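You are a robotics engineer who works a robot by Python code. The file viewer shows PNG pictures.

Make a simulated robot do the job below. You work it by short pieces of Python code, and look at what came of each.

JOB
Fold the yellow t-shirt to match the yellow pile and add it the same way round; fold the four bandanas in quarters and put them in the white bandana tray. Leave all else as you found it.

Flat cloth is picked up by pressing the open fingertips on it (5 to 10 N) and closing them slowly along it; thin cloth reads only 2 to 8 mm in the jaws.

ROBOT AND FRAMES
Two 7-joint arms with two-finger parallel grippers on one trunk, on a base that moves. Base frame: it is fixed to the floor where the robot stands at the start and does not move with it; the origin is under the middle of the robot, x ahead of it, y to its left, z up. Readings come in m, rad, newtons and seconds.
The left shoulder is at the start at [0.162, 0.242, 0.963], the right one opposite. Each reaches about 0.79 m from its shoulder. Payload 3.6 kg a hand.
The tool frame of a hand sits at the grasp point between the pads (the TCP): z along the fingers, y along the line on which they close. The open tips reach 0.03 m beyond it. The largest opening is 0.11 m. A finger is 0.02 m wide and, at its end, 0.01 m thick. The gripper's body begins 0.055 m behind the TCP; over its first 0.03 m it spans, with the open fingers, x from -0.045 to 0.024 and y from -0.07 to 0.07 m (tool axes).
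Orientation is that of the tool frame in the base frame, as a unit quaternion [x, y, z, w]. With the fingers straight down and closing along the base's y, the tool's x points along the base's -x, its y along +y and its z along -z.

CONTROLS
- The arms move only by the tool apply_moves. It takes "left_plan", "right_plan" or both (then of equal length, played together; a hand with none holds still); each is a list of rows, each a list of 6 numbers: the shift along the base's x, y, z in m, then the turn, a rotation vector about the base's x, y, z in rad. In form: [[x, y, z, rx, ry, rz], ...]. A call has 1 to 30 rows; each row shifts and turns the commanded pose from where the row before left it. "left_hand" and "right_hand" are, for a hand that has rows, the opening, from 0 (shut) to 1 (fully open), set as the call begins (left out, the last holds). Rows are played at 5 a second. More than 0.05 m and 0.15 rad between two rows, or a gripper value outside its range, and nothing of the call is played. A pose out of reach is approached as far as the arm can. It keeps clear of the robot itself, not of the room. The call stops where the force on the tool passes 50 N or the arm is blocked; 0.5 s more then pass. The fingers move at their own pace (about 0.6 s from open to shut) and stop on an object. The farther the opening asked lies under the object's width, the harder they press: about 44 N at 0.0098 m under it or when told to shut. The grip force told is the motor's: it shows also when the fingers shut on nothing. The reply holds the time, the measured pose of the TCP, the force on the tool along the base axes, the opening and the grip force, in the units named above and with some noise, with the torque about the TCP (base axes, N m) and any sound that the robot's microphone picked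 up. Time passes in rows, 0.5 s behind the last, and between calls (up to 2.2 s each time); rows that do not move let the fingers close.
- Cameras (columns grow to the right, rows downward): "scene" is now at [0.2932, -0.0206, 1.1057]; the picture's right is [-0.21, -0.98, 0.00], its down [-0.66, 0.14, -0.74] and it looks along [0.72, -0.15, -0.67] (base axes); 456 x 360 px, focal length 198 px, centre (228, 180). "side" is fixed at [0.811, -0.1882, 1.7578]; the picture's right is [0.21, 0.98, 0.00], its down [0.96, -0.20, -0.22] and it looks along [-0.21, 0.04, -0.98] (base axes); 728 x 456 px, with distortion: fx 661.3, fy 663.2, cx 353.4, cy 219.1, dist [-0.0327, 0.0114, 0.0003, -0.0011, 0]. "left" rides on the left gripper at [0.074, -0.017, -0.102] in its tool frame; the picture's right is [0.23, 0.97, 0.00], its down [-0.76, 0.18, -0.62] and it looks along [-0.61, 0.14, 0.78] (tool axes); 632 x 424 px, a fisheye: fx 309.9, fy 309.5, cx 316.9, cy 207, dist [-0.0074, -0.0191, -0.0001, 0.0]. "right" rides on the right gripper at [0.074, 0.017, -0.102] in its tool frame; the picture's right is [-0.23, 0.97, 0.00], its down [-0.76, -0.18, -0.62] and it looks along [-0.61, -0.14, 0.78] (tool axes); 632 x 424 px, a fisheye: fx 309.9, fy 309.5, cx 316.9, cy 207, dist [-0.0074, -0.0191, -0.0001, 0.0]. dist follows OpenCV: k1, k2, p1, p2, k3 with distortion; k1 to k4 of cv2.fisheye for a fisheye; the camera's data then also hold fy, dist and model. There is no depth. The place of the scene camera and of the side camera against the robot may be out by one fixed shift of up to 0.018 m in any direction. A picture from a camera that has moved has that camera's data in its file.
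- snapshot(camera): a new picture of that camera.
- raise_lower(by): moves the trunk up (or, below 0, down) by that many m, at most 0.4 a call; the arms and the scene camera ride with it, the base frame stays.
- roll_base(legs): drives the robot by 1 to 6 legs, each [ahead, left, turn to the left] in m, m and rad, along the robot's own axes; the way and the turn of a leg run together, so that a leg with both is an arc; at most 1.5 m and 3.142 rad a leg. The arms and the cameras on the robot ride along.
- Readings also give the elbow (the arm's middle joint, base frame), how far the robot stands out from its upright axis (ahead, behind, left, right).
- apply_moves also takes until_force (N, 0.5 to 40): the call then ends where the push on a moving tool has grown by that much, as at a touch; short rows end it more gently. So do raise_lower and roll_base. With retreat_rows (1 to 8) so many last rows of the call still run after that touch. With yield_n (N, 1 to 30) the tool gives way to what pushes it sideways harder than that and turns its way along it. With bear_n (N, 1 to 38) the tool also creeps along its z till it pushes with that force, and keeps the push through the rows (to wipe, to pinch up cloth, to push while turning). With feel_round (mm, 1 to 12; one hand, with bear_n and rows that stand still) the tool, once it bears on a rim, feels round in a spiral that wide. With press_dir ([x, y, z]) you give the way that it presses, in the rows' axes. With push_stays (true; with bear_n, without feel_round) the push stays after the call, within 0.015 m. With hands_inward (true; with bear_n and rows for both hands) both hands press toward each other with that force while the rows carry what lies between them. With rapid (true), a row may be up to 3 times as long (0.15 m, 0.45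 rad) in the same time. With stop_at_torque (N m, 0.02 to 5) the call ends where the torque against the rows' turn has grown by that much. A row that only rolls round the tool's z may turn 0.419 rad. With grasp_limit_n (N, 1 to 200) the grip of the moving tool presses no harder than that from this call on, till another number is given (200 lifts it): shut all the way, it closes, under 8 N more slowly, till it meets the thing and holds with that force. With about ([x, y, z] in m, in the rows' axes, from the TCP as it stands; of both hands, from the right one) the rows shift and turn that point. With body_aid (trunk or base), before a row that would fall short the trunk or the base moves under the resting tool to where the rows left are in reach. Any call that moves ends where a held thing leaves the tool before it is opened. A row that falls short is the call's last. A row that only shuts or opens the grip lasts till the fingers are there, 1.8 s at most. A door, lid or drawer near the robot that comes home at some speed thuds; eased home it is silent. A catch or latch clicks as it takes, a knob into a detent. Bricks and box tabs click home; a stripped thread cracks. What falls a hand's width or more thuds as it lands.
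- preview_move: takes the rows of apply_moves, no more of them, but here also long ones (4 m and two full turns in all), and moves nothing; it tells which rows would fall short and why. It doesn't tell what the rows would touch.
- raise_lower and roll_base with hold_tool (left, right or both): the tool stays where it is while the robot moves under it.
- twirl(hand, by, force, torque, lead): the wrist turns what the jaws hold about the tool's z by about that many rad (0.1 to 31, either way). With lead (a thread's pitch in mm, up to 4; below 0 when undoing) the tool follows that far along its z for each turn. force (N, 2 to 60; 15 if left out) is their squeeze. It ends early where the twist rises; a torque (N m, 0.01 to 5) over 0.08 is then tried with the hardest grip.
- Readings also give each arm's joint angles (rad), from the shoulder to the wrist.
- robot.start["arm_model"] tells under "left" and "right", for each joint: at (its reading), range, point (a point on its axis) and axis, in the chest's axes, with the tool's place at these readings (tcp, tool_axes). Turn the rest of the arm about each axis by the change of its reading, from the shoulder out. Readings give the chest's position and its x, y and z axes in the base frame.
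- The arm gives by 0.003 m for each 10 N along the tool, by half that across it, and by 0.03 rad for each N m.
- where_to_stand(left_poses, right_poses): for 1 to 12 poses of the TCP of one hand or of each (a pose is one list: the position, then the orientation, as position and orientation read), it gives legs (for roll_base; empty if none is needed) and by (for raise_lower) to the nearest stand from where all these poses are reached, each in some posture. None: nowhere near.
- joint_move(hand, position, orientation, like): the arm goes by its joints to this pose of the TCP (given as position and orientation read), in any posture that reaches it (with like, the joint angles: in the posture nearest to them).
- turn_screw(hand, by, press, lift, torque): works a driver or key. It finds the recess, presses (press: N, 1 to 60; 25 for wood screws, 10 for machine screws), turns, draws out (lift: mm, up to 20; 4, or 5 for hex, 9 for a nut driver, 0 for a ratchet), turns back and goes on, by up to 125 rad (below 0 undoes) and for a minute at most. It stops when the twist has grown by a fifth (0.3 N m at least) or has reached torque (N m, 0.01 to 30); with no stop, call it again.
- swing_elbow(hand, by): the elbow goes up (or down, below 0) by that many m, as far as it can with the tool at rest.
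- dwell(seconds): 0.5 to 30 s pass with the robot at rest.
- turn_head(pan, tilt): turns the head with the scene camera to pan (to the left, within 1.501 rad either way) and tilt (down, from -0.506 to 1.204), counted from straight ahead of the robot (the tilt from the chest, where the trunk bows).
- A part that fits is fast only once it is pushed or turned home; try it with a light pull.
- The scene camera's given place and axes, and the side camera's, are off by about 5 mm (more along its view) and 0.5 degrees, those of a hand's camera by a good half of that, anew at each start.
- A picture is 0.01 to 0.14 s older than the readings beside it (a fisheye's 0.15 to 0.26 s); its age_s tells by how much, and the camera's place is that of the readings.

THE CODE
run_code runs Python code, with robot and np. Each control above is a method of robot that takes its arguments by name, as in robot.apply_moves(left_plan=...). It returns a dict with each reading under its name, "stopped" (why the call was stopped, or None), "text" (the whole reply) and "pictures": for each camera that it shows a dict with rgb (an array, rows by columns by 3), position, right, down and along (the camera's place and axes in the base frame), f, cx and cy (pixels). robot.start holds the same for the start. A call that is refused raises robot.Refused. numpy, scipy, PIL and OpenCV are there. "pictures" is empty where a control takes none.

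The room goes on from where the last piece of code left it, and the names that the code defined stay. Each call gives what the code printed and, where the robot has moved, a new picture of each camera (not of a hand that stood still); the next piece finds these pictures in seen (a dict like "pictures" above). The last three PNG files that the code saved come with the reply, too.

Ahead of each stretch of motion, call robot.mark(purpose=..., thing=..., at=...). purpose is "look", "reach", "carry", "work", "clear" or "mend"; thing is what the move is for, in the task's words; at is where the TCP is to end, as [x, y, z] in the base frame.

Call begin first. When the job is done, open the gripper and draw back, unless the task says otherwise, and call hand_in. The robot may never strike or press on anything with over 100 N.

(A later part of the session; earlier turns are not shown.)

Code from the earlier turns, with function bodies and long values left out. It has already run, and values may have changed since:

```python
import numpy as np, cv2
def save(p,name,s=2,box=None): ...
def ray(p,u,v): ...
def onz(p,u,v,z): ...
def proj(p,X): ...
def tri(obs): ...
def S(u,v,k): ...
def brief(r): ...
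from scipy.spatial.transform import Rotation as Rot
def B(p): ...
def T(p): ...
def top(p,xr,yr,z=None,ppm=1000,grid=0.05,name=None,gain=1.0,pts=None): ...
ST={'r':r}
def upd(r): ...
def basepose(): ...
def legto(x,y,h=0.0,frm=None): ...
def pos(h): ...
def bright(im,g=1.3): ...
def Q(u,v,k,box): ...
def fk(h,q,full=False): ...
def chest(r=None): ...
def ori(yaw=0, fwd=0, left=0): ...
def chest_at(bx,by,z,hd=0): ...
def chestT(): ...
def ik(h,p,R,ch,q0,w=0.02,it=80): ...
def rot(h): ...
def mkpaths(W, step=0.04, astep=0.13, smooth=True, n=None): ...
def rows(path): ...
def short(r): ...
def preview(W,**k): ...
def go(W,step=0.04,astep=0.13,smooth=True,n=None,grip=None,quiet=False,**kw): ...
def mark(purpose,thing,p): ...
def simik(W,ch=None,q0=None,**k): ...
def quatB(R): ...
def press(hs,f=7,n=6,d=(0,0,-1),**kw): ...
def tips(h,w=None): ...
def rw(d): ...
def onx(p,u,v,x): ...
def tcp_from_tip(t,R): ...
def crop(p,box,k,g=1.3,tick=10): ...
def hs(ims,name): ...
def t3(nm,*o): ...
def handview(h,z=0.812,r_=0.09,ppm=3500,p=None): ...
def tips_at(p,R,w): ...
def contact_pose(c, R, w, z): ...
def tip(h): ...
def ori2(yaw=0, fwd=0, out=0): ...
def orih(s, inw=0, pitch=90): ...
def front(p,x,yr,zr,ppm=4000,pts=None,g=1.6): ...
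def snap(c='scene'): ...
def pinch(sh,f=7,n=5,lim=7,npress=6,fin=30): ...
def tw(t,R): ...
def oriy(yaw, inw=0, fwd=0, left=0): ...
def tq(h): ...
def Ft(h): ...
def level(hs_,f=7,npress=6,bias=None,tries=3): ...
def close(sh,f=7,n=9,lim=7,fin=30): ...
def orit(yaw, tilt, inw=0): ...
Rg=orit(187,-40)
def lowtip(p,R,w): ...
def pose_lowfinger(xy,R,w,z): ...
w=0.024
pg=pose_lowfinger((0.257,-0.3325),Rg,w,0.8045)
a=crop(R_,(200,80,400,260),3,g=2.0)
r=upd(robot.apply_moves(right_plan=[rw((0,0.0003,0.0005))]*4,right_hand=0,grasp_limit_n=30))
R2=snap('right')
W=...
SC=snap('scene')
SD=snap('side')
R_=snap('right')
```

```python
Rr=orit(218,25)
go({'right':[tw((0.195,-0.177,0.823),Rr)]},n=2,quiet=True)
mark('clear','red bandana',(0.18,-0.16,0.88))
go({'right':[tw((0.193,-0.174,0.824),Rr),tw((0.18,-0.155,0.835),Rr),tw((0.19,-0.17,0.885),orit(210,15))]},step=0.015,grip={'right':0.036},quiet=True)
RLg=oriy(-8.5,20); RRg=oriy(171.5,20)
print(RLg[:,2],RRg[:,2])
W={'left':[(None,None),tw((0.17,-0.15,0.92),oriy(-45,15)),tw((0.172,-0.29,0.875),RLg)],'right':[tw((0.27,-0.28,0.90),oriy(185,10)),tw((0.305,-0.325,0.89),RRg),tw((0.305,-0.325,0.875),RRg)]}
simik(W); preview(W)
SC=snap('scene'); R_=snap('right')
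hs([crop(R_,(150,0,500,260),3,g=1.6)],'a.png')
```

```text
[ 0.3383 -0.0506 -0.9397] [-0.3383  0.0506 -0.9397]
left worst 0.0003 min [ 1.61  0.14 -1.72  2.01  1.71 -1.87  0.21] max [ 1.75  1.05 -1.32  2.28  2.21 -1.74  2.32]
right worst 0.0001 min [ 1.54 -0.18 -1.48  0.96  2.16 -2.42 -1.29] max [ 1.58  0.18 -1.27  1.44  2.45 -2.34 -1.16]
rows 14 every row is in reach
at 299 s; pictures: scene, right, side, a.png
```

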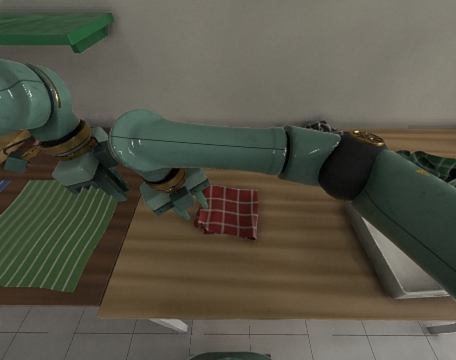

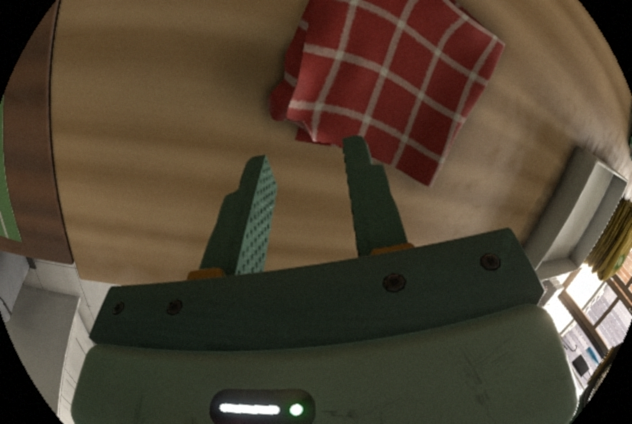

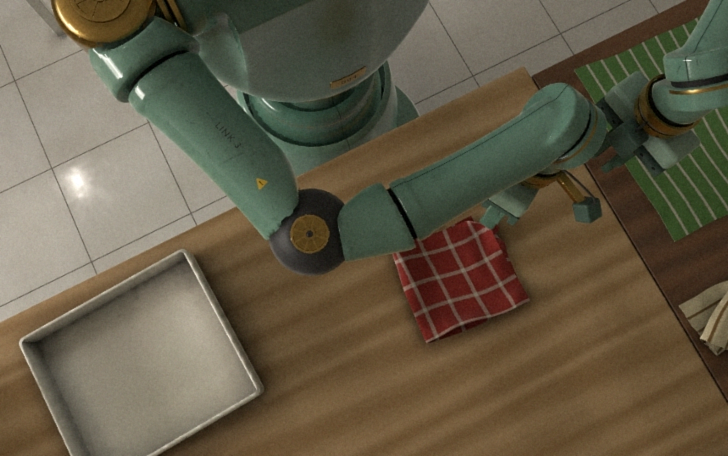

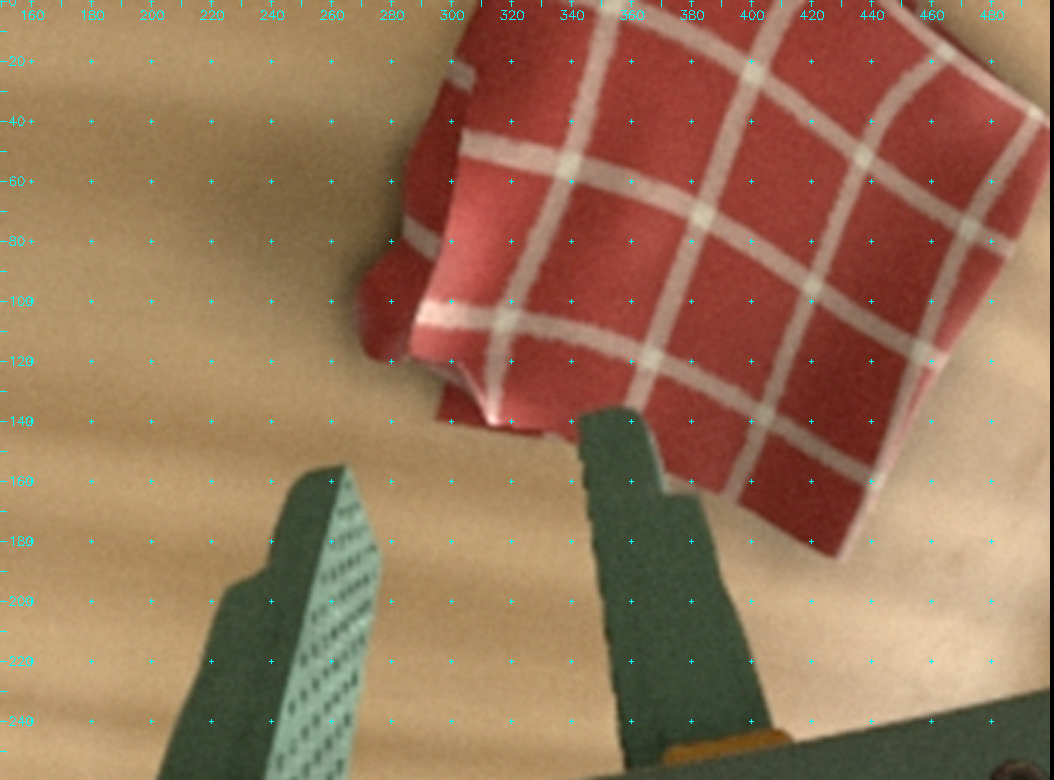

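```python
mark('reach','red bandana',(0.18,-0.31,0.84))
go(W,grip={'left':0.04,'right':0.036})
SC=snap('scene'); R_=snap('right'); L_=snap('left')
hs([crop(L_,(170,30,450,260),3,g=1.6),crop(R_,(170,30,450,260),3,g=1.6)],'a.png')
hs([top(L_,(0.12,0.38),(-0.38,-0.14),ppm=2800,gain=1.5,grid=0.02,z=0.812),top(R_,(0.12,0.38),(-0.38,-0.14),ppm=2800,gain=1.5,grid=0.02,z=0.812)],'c.png')
print(T(ST['r']['right_elbow']),T(ST['r']['left_elbow']))
```

```text
t=303.0 stop=None
  L p=[ 0.1621 -0.2887  0.903 ] z=[ 0.34 -0.05 -0.94] y=[0.15 0.99 0.  ] F=[ 0.   0.  -0.2] w=0.0403 g=0.1
  R p=[ 0.3157 -0.3271  0.9031] z=[-0.34  0.05 -0.94] y=[-0.15 -0.99  0.  ] F=[0.3 0.1 0. ] w=0.0357 g=0.2
left joints allow a turn about the tool's z of: [5.411, -0.698]
right joints allow a turn about the tool's z of: [4.712, -1.92]
[ 0.1529 -0.5145  1.0691] [0.1531 0.0022 1.1199]
at 303 s; pictures: scene, right, left, side, a.png, c.png
```

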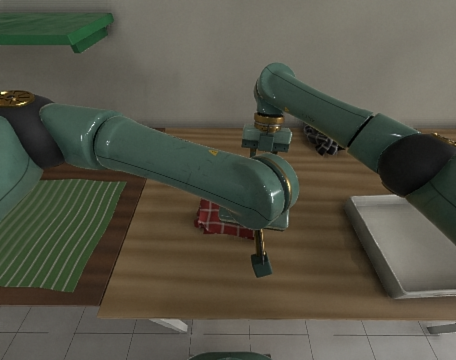

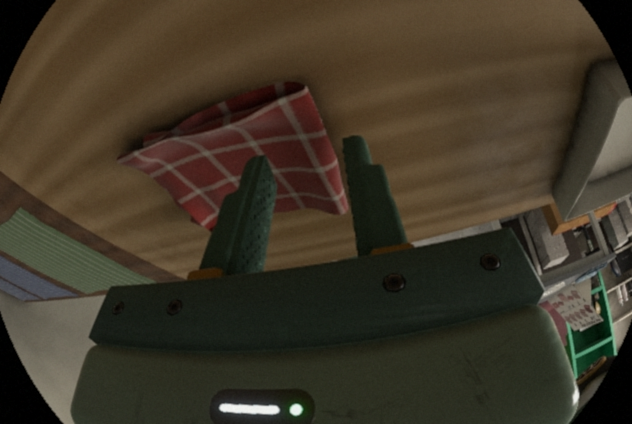

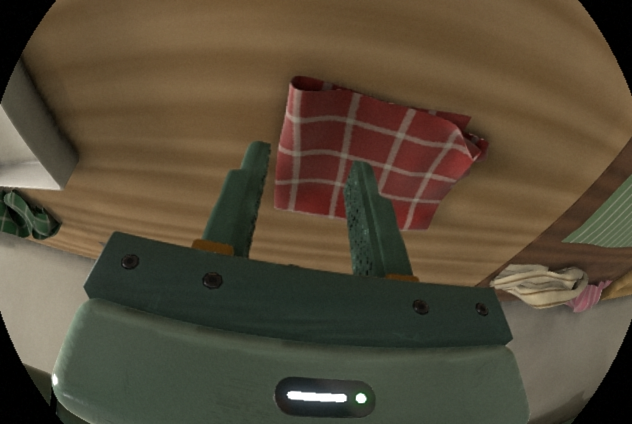

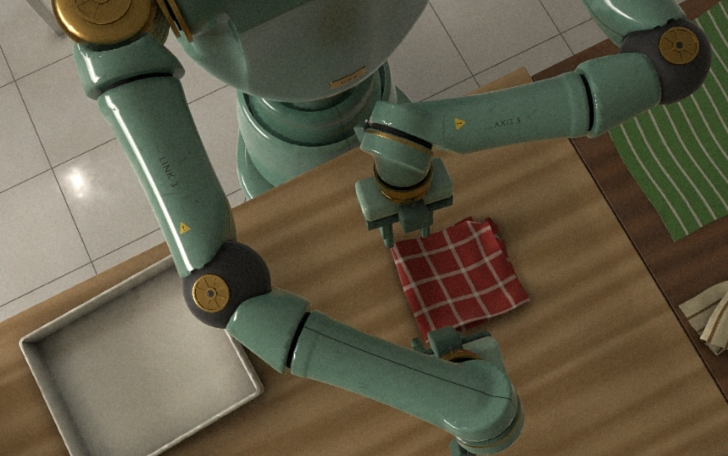

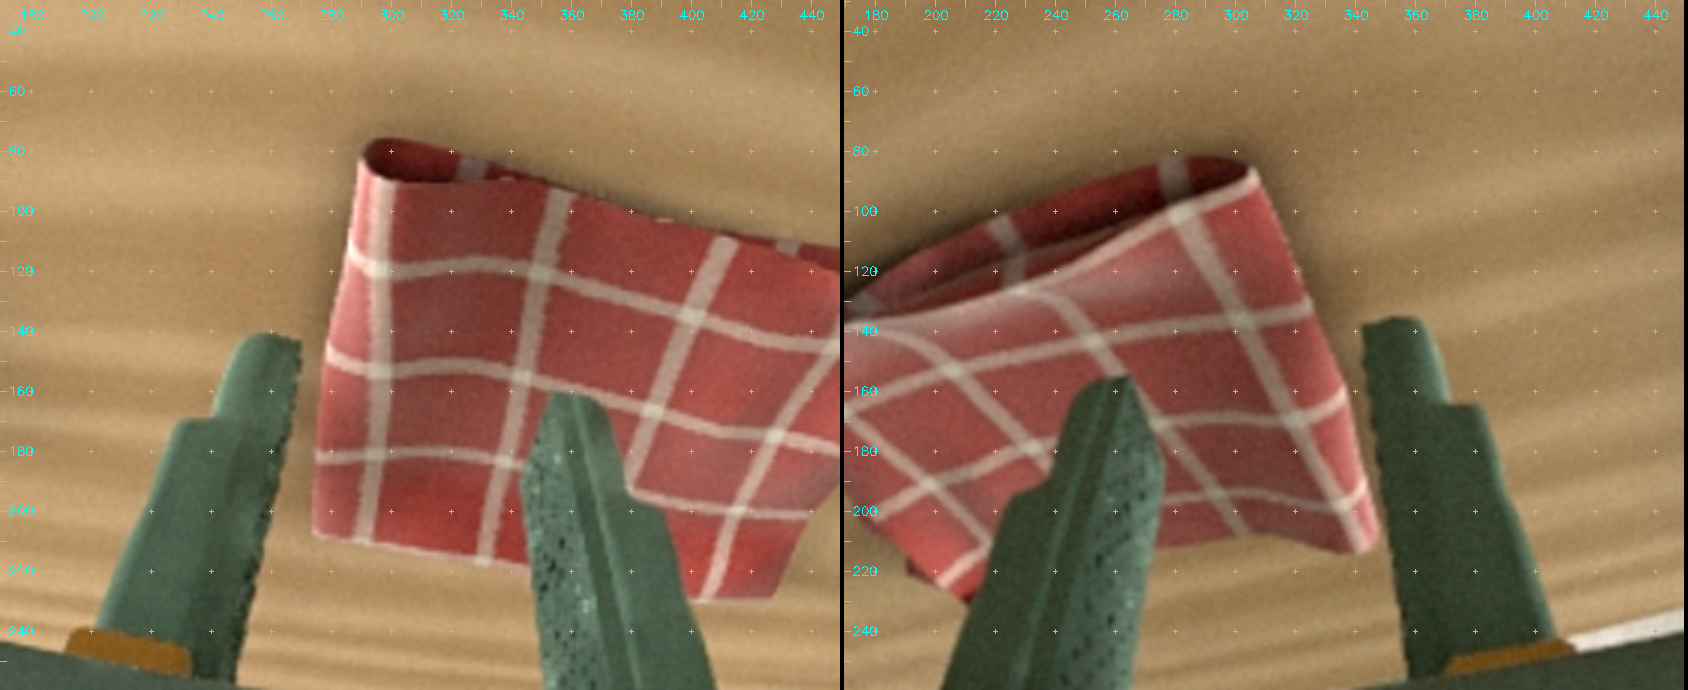

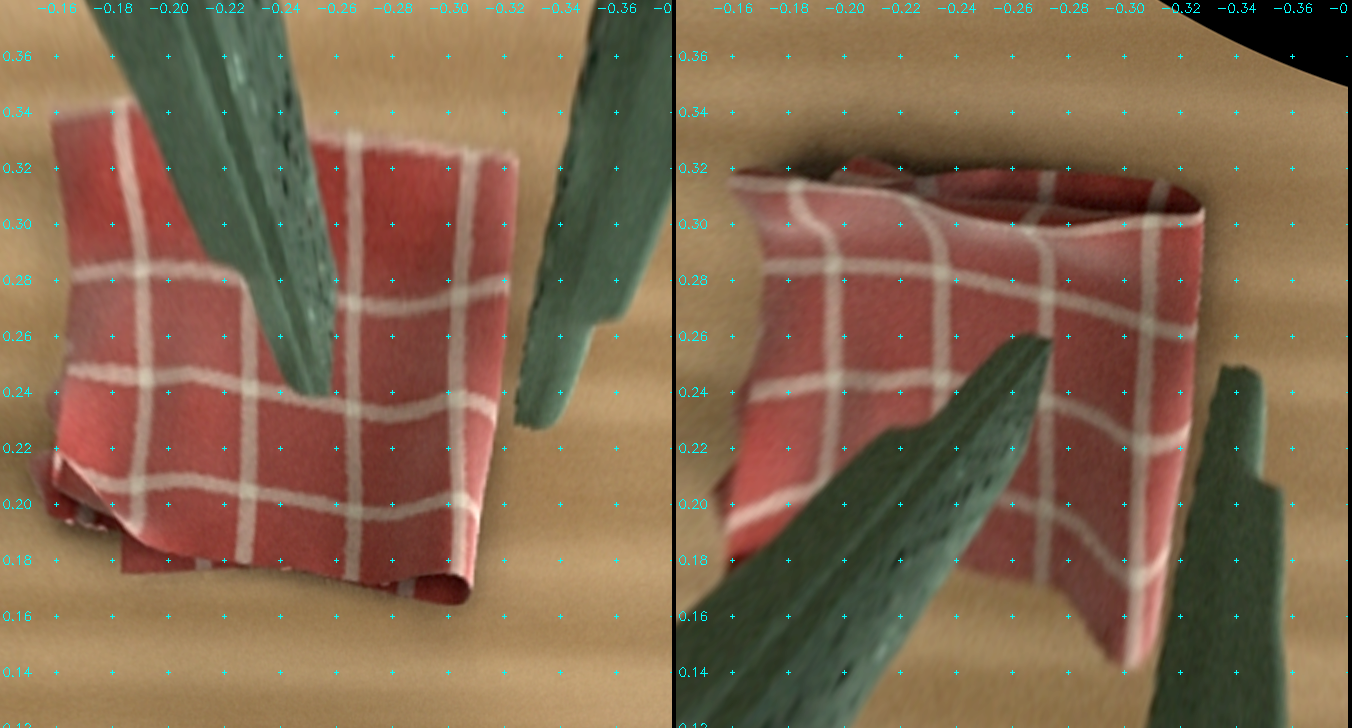

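```python
cl=np.array([0.197,-0.3135]); cr=np.array([0.294,-0.3275]); yv=np.array([0.148,0.989])
pl=contact_pose(cl+yv*0.0145,RLg,0.04,0.807); pr=contact_pose(cr+yv*0.0125,RRg,0.036,0.807)
W={'left':[(pl+[-0.005,0,0.03],RLg),(pl,RLg)],'right':[(pr+[0.005,0,0.03],RRg),(pr,RRg)]}
go(W,step=0.015)
R_=snap('right'); L_=snap('left')
hs([crop(L_,(170,30,450,260),3,g=1.6),crop(R_,(170,30,450,260),3,g=1.6)],'a.png')
```

```text
t=304.8 stop=None
  L p=[ 0.1973 -0.2989  0.8384] z=[ 0.34 -0.05 -0.94] y=[ 0.15  0.99 -0.  ] F=[ 0.1 -0.  -0.1] w=0.0403 g=0.0
  R p=[ 0.2966 -0.3151  0.8393] z=[-0.34  0.05 -0.94] y=[-0.15 -0.99  0.  ] F=[ 0.4 -0.1  1.3] w=0.0357 g=0.1
left joints allow a turn about the tool's z of: [5.061, -0.873]
right joints allow a turn about the tool's z of: [4.887, -1.92]
at 305 s; pictures: scene, right, left, side, a.png
```

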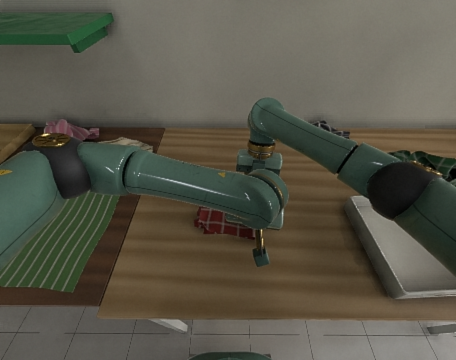

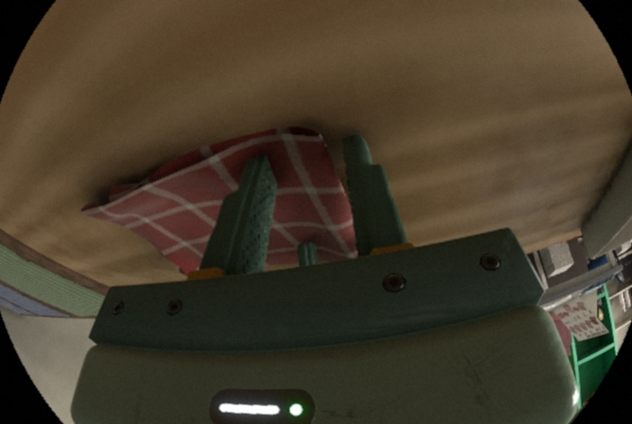

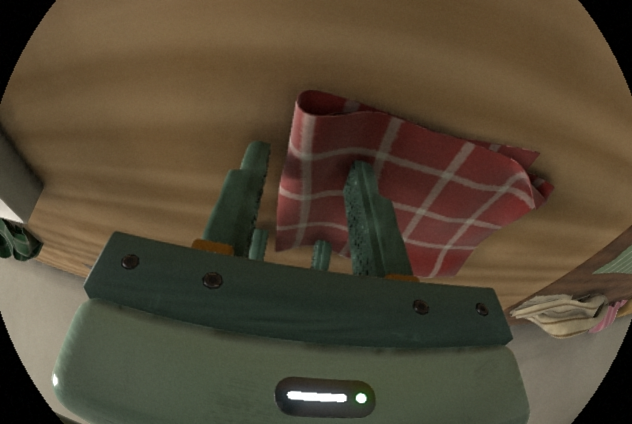

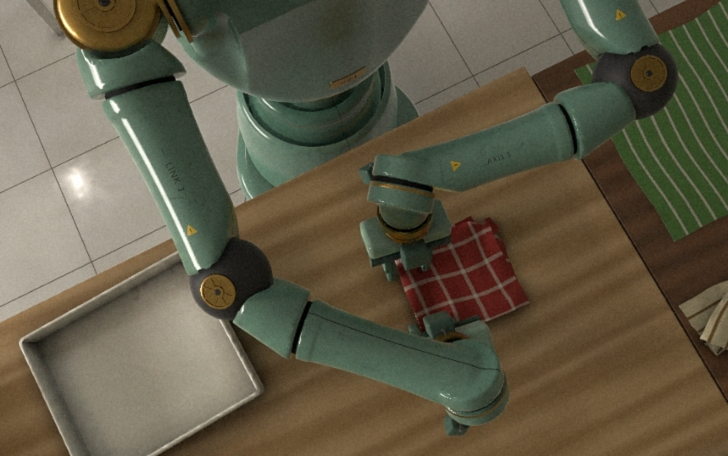

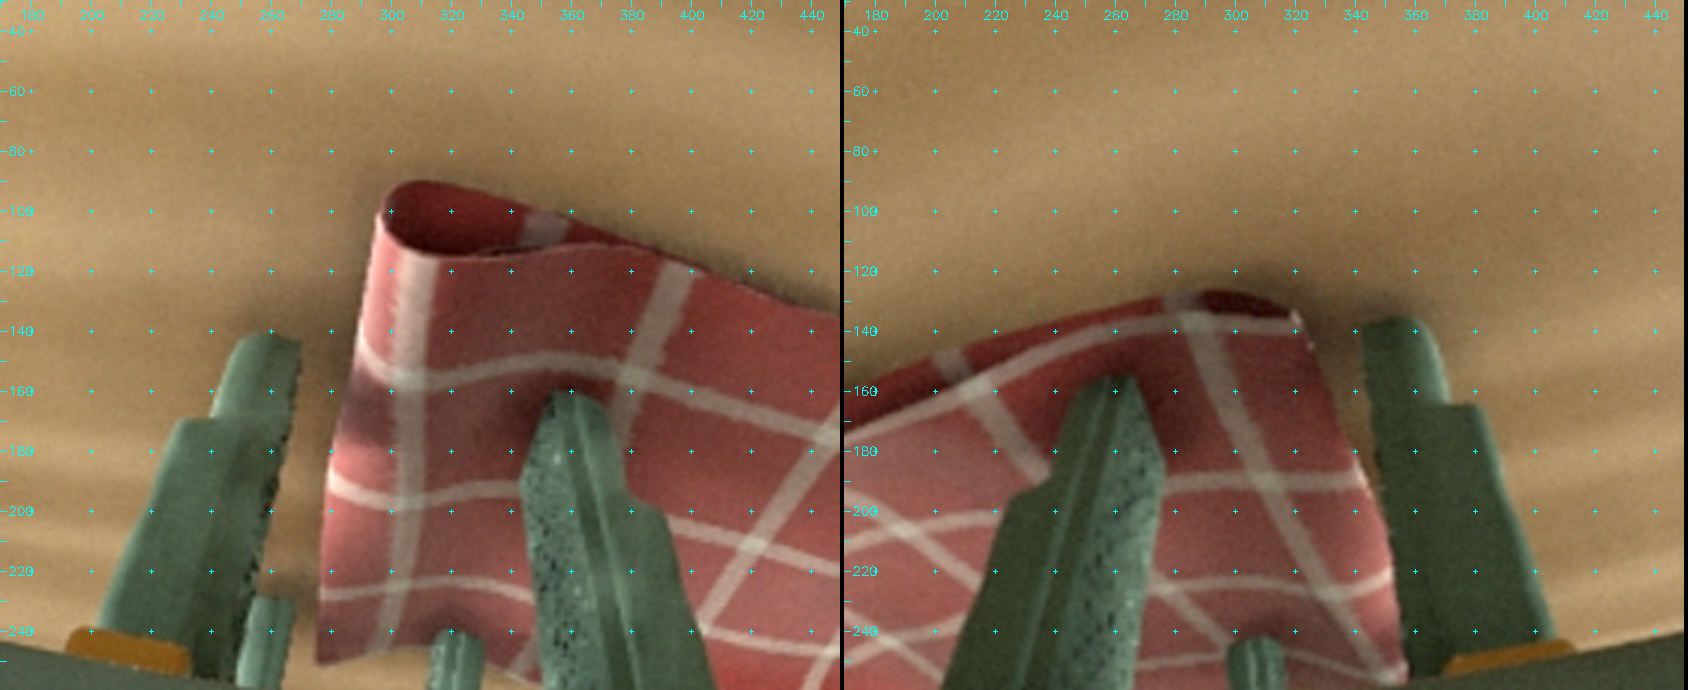

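```python
def close2(sh,dz=None,n=9,lim=7,fin=30):
    a={}
    for h,d in sh.items():
        z=(dz or {}).get(h,0)
        a[h+'_plan']=[rw(np.array(d)/n+[0,0,z])]+[rw(np.array(d)/n)]*(n-1)+[[0]*6]*2; a[h+'_hand']=0
    r=upd(robot.apply_moves(**a,grasp_limit_n=lim))
    r=upd(robot.apply_moves(**{h+'_plan':[[0]*6] for h in sh},**{h+'_hand':0 for h in sh},grasp_limit_n=fin)); short(r); return r
y3=np.r_[yv,0]
close2({'left':y3*0.009,'right':y3*0.008},dz={'left':-0.002,'right':-0.0012})
R_=snap('right'); L_=snap('left')
hs([crop(L_,(170,30,450,260),3,g=1.6),crop(R_,(170,30,450,260),3,g=1.6)],'a.png')
```

```text
t=308.1 stop=None
  L p=[ 0.1996 -0.2896  0.8369] z=[ 0.34 -0.05 -0.94] y=[ 0.15  0.99 -0.  ] F=[ 0.6 -0.5  0.1] w=0.0017 g=26.4
  R p=[ 0.2977 -0.3064  0.8398] z=[-0.34  0.05 -0.94] y=[-0.15 -0.99  0.  ] F=[-0.5 -0.8  4. ] w=0.011 g=27.6
left joints allow a turn about the tool's z of: [5.061, -0.873]
right joints allow a turn about the tool's z of: [4.887, -1.92]
at 308 s; pictures: scene, right, left, side, a.png
```

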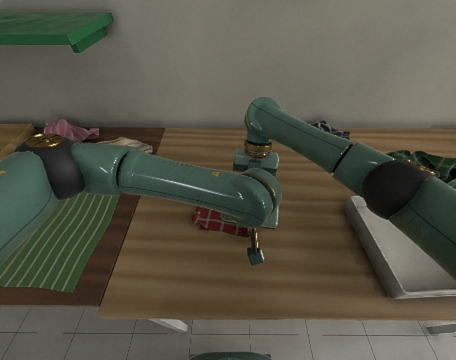

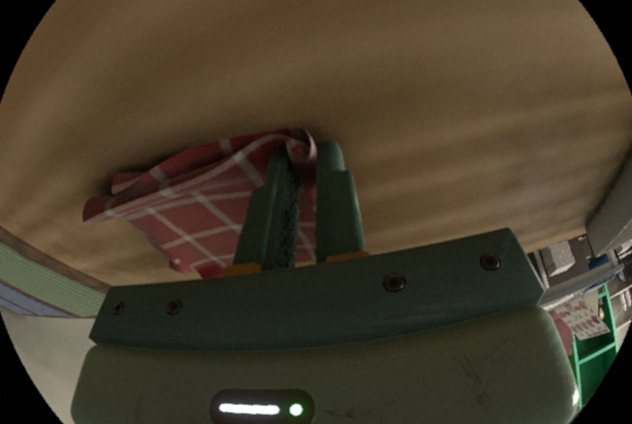

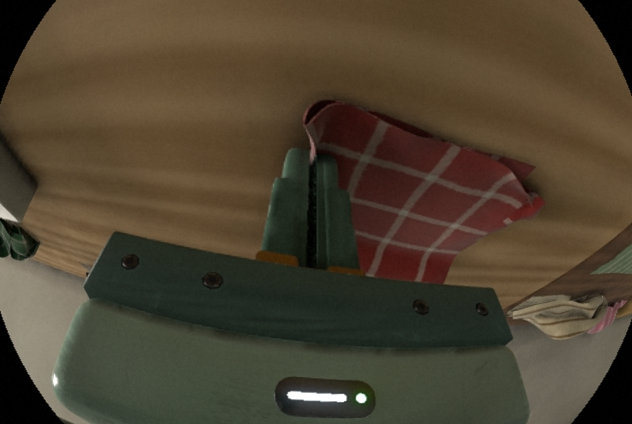

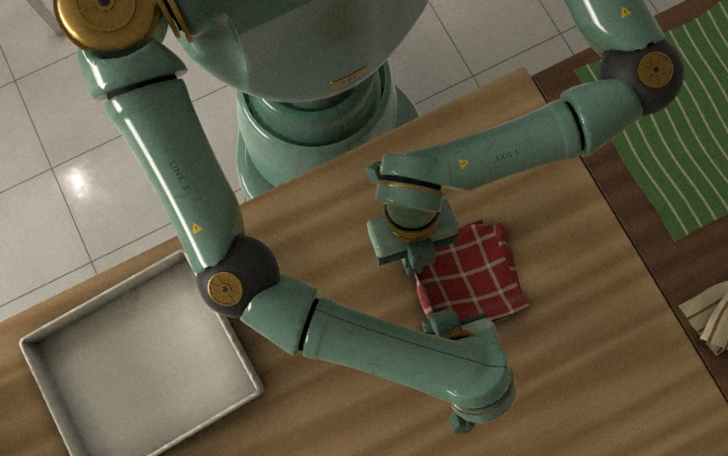

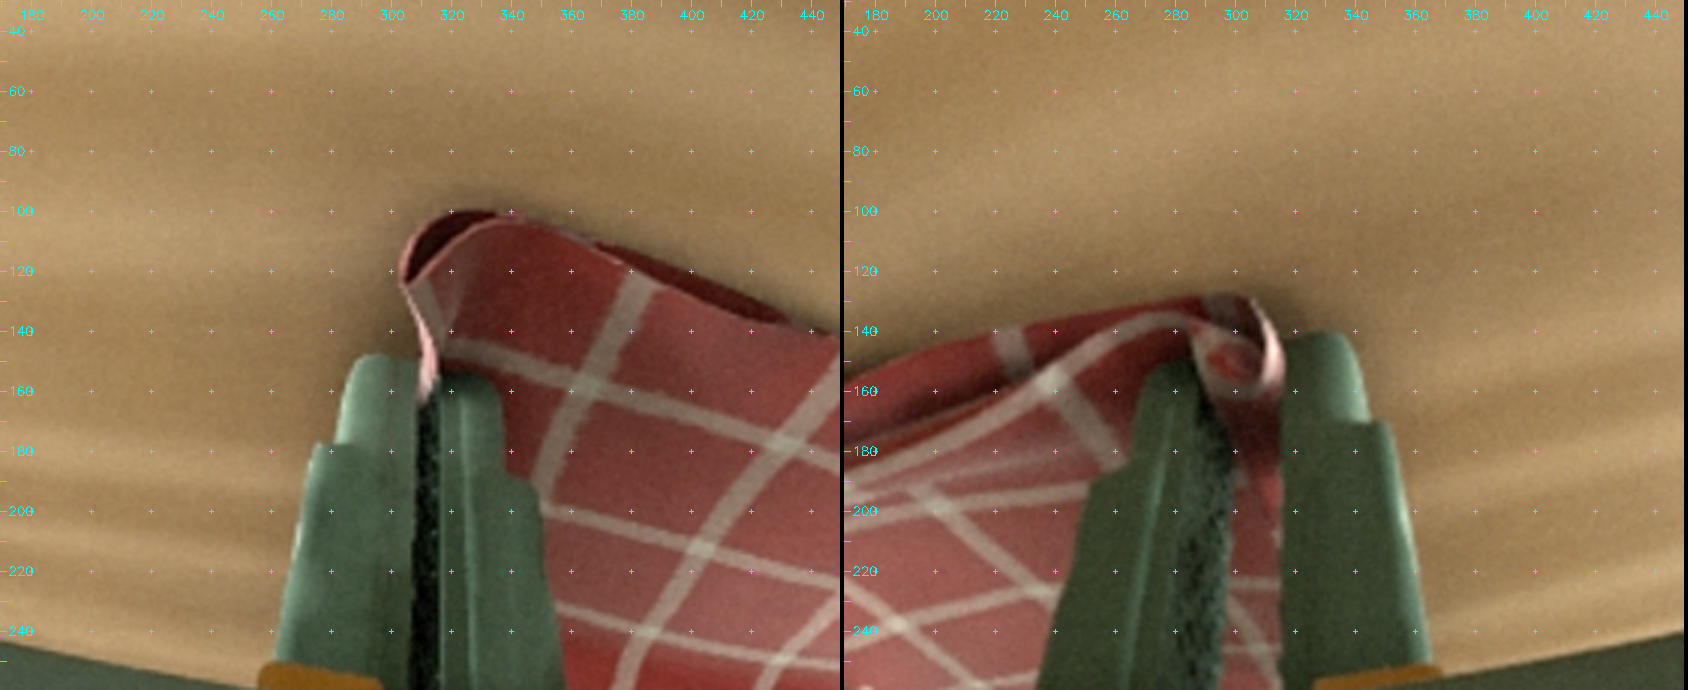

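```python
mark('carry','red bandana to the white tray',(0.2,-0.72,0.85))
d=y3*0.012+[0,0,0.055]
go({h:[(pos(h)+d,None)] for h in ('left','right')},step=0.015)
R_=snap('right'); L_=snap('left'); SC=snap('scene')
hs([crop(L_,(200,30,520,300),3,g=1.8),crop(R_,(100,30,420,300),3,g=1.8)],'a.png')
hs([crop(SC,(170,150,310,280),6)],'c.png')
```

```text
t=309.4 stop=None
  L p=[ 0.2013 -0.2772  0.8917] z=[ 0.34 -0.06 -0.94] y=[ 0.15  0.99 -0.01] F=[ 0.9 -0.4 -0.4] w=0.0017 g=26.6
  R p=[ 0.2994 -0.2946  0.8927] z=[-0.34  0.05 -0.94] y=[-0.15 -0.99  0.  ] F=[-0.9  0.6 -0.3] w=0.0104 g=25.3
left joints allow a turn about the tool's z of: [5.061, -0.873]
right joints allow a turn about the tool's z of: [4.712, -2.094]
at 309 s; pictures: scene, right, left, side, a.png, c.png
```

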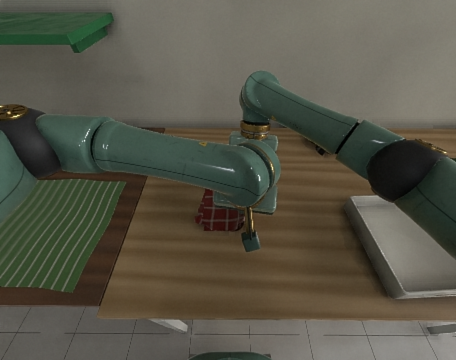

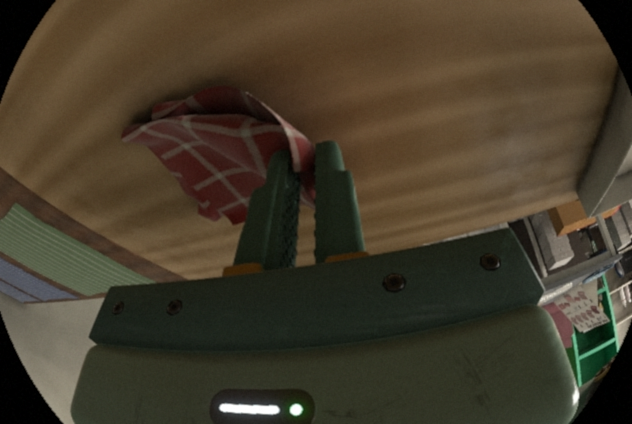

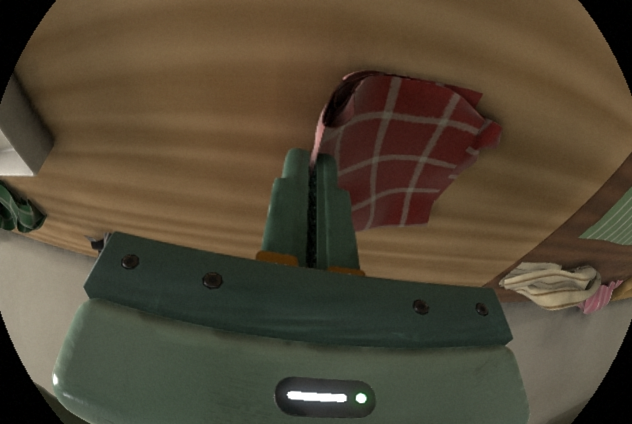

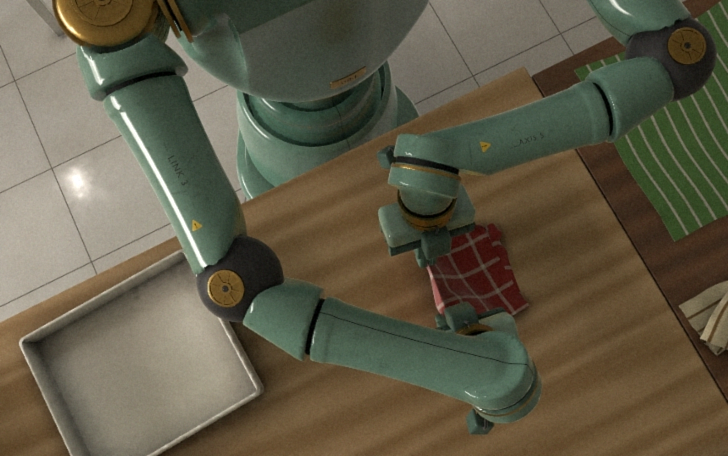

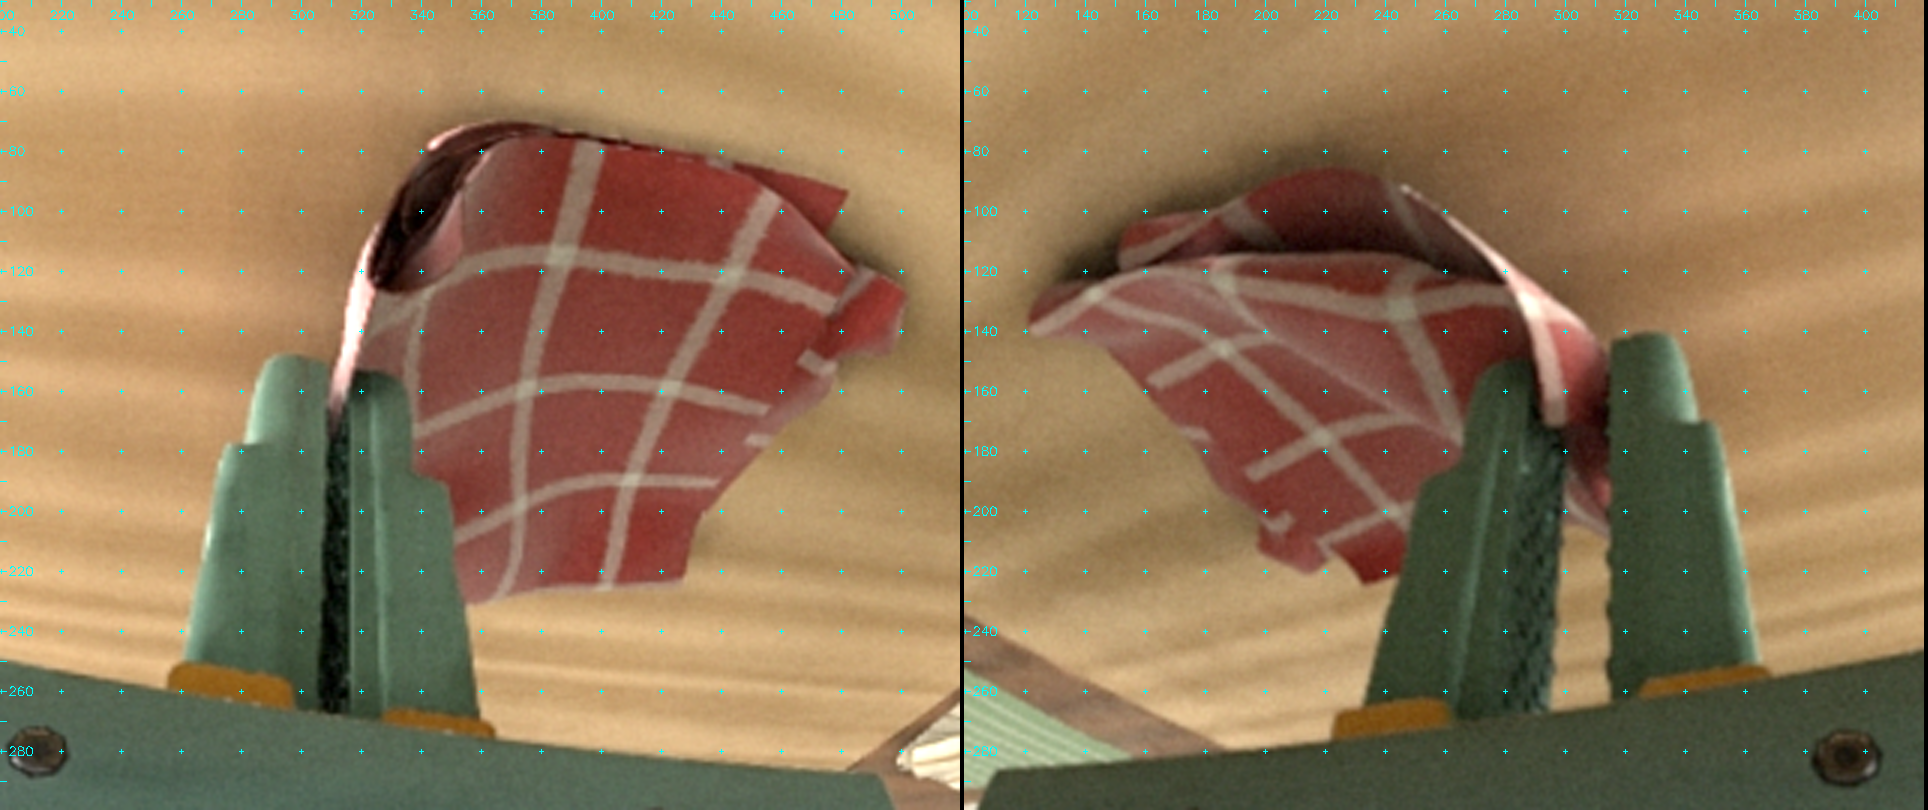

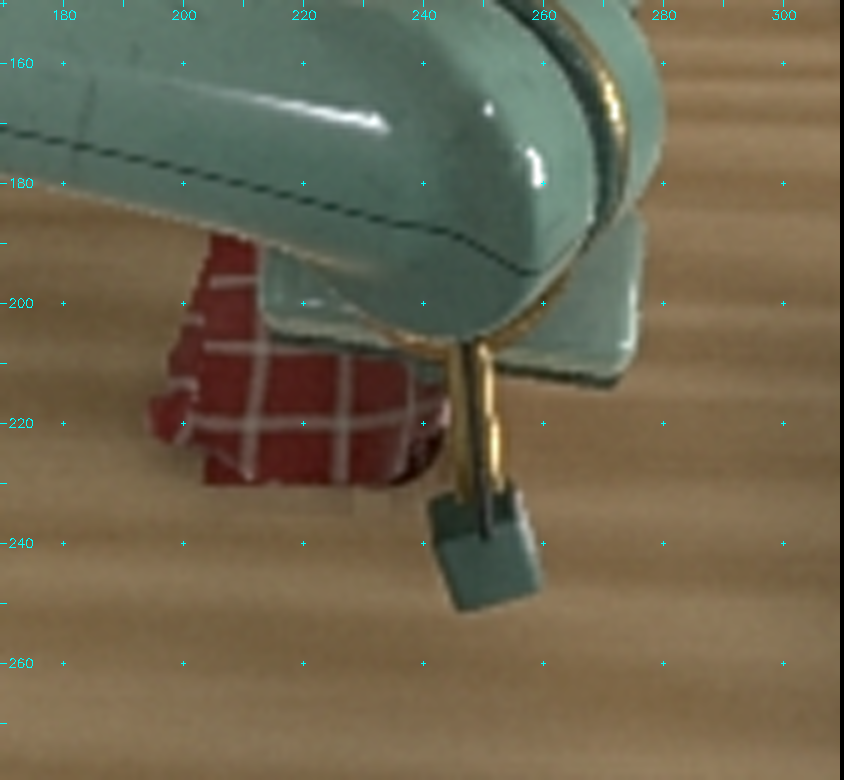

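```python
def rigid(dp=(0,0,0),yaw=0,roll=0,pitch=0,c=None,hs_=('left','right'),base=None):
    base=base or {h:(pos(h),rot(h)) for h in hs_}
    c=np.mean([p+0.03*R[:,2] for p,R in base.values()],0) if c is None else np.array(c)
    Q=Rot.from_rotvec(np.radians([roll,-pitch,0])).as_matrix()@Rot.from_euler('z',np.radians(yaw)).as_matrix()
    return {h:(c+np.array(dp)+Q@(p-c),Q@R) for h,(p,R) in base.items()}
def seq(*ws): return {h:[w[h] for w in ws] for h in ws[0]}
W=seq(rigid((0,0.035,0.065),yaw=4),rigid((0,0.03,0.145),yaw=9))
simik(W)
go(W,step=0.025)
R_=snap('right'); L_=snap('left'); SC=snap('scene'); SD=snap('side')
hs([crop(L_,(200,30,450,300),3,g=1.8),crop(R_,(170,30,420,300),3,g=1.8)],'a.png')
hs([top(SD,(-0.02,0.34),(-0.9,-0.5),ppm=1800,gain=1.3,grid=0.05,z=0.852),top(SC,(-0.02,0.34),(-0.9,-0.5),ppm=1800,gain=1.3,grid=0.05,z=0.852)],'c.png')
```

```text
left worst 0.0 min [ 1.69  0.2  -1.69  1.92  1.65 -1.9   2.15] max [ 2.06  0.29 -1.58  2.01  2.12 -1.77  2.3 ]
right worst 0.0032 min [ 1.51 -0.06 -1.33  0.77  2.36 -2.67 -1.24] max [ 1.84  0.11 -1.27  0.99  2.84 -2.33 -1.09]
t=311.3 stop=None
  L p=[ 0.2007 -0.2556  1.0368] z=[ 0.35 -0.   -0.94] y=[-0.01  1.   -0.  ] F=[ 1.6 -0.2 -0.4] w=0.0017 g=27.0
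  R p=[ 0.3005 -0.2569  1.0364] z=[-0.34 -0.   -0.94] y=[ 0.01 -1.   -0.  ] F=[-0.7 -0.1 -0.3] w=0.0104 g=25.5
left joints allow a turn about the tool's z of: [5.76, -1.571]
right joints allow a turn about the tool's z of: [1.222, -0.349]
at 312 s; pictures: scene, right, left, side, a.png, c.png
```

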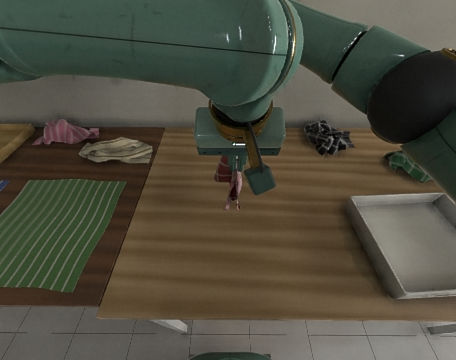

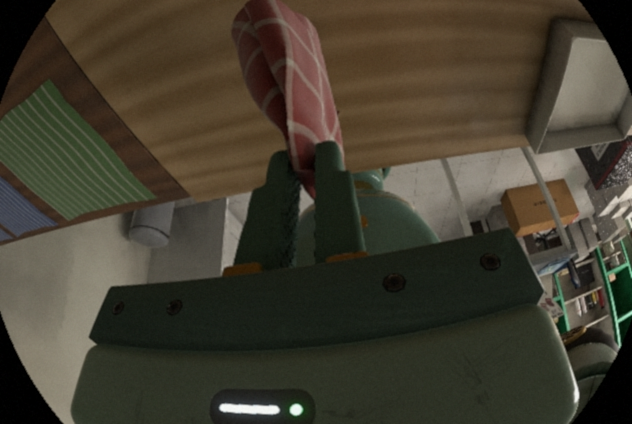

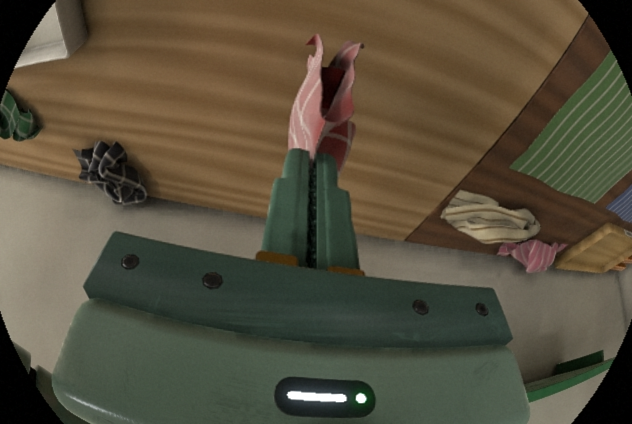

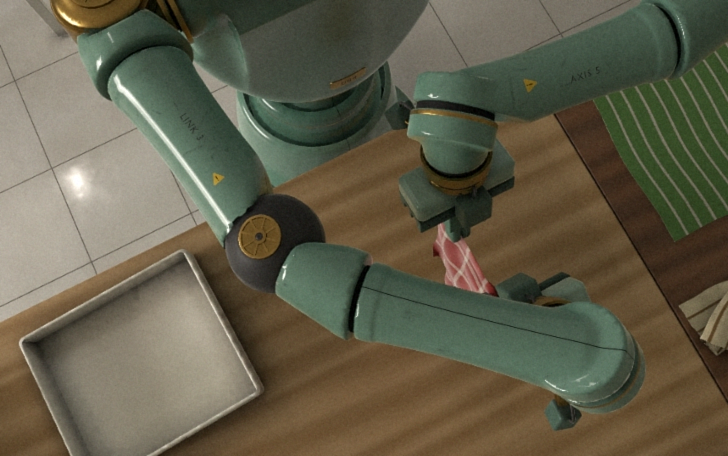

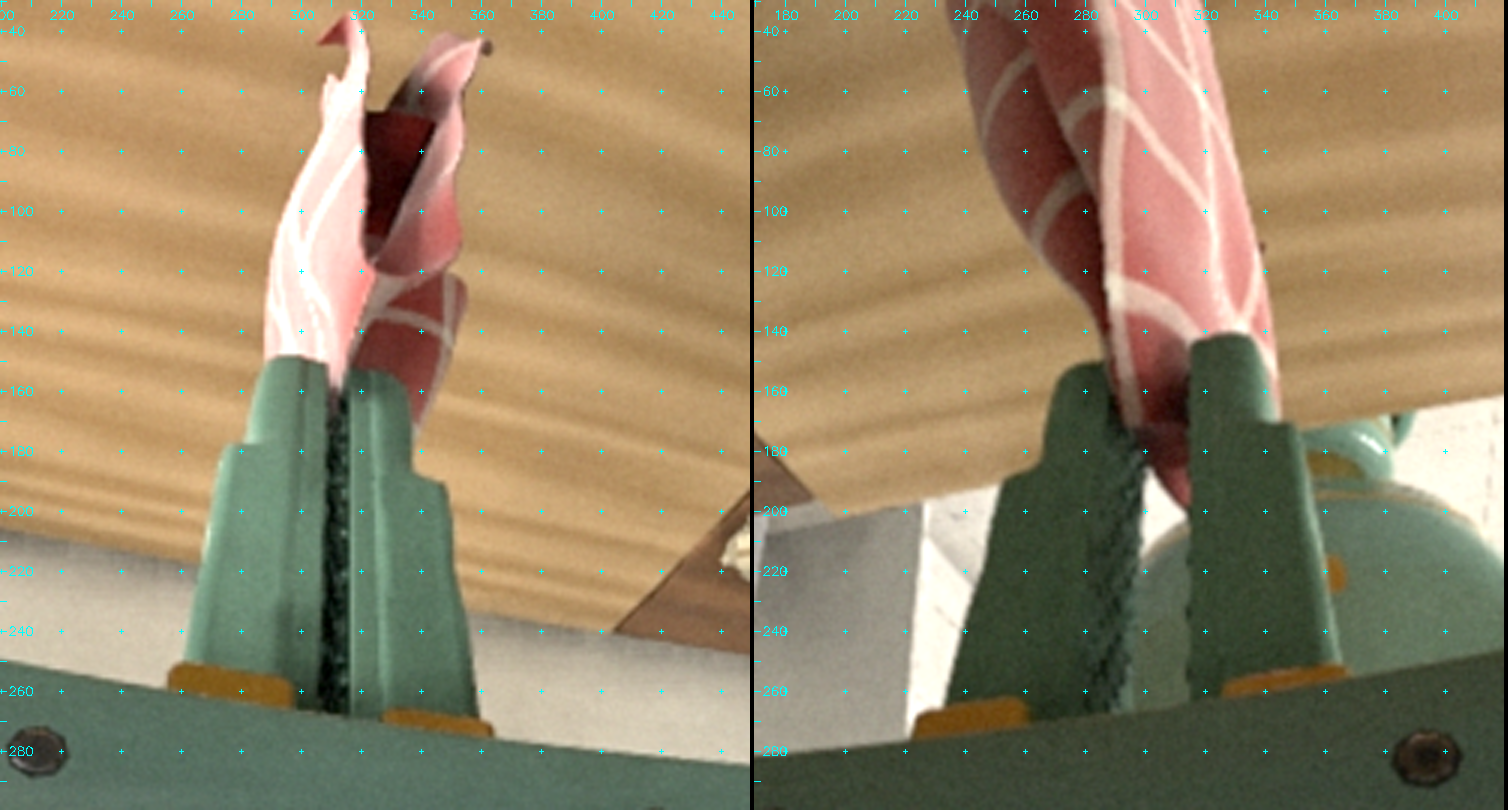

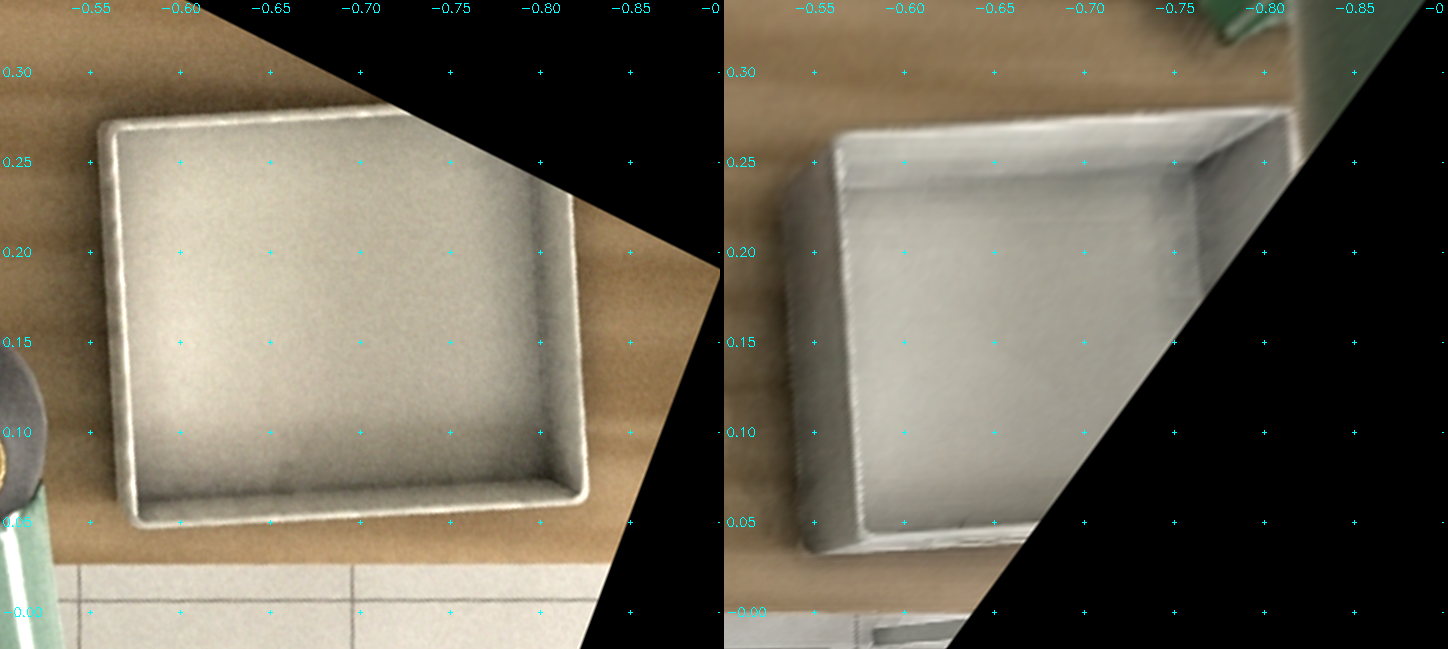

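```python
mid=(tip('left')+tip('right'))/2; print(mid,basepose())
go(seq(rigid((0.164+0.055-mid[0],0,0.962-mid[2]),yaw=2.3)),step=0.02,quiet=True)
r=upd(robot.roll_base(legs=[legto(-0.3006,-0.615,0.007)])); short(r); print(basepose())
R_=snap('right'); L_=snap('left'); SC=snap('scene'); SD=snap('side')
hs([bright(L_['rgb'],1.3),bright(R_['rgb'],1.3)],'a.png')
```

```text
[ 0.2507 -0.2563  1.0084] [-0.2457 -0.2549  0.0073]
t=316.2 stop=None
  L p=[ 0.1159 -0.615   0.9901] z=[ 0.34  0.01 -0.94] y=[-0.05  1.   -0.  ] F=[ 1.   0.  -0.5] w=0.0017 g=26.3
  R p=[ 0.2154 -0.6127  0.9909] z=[-0.34 -0.02 -0.94] y=[ 0.05 -1.   -0.  ] F=[-1.4  0.2  0. ] w=0.0104 g=25.4
[-0.302  -0.6164  0.0083]
at 316 s; pictures: scene, right, left, side, a.png
```

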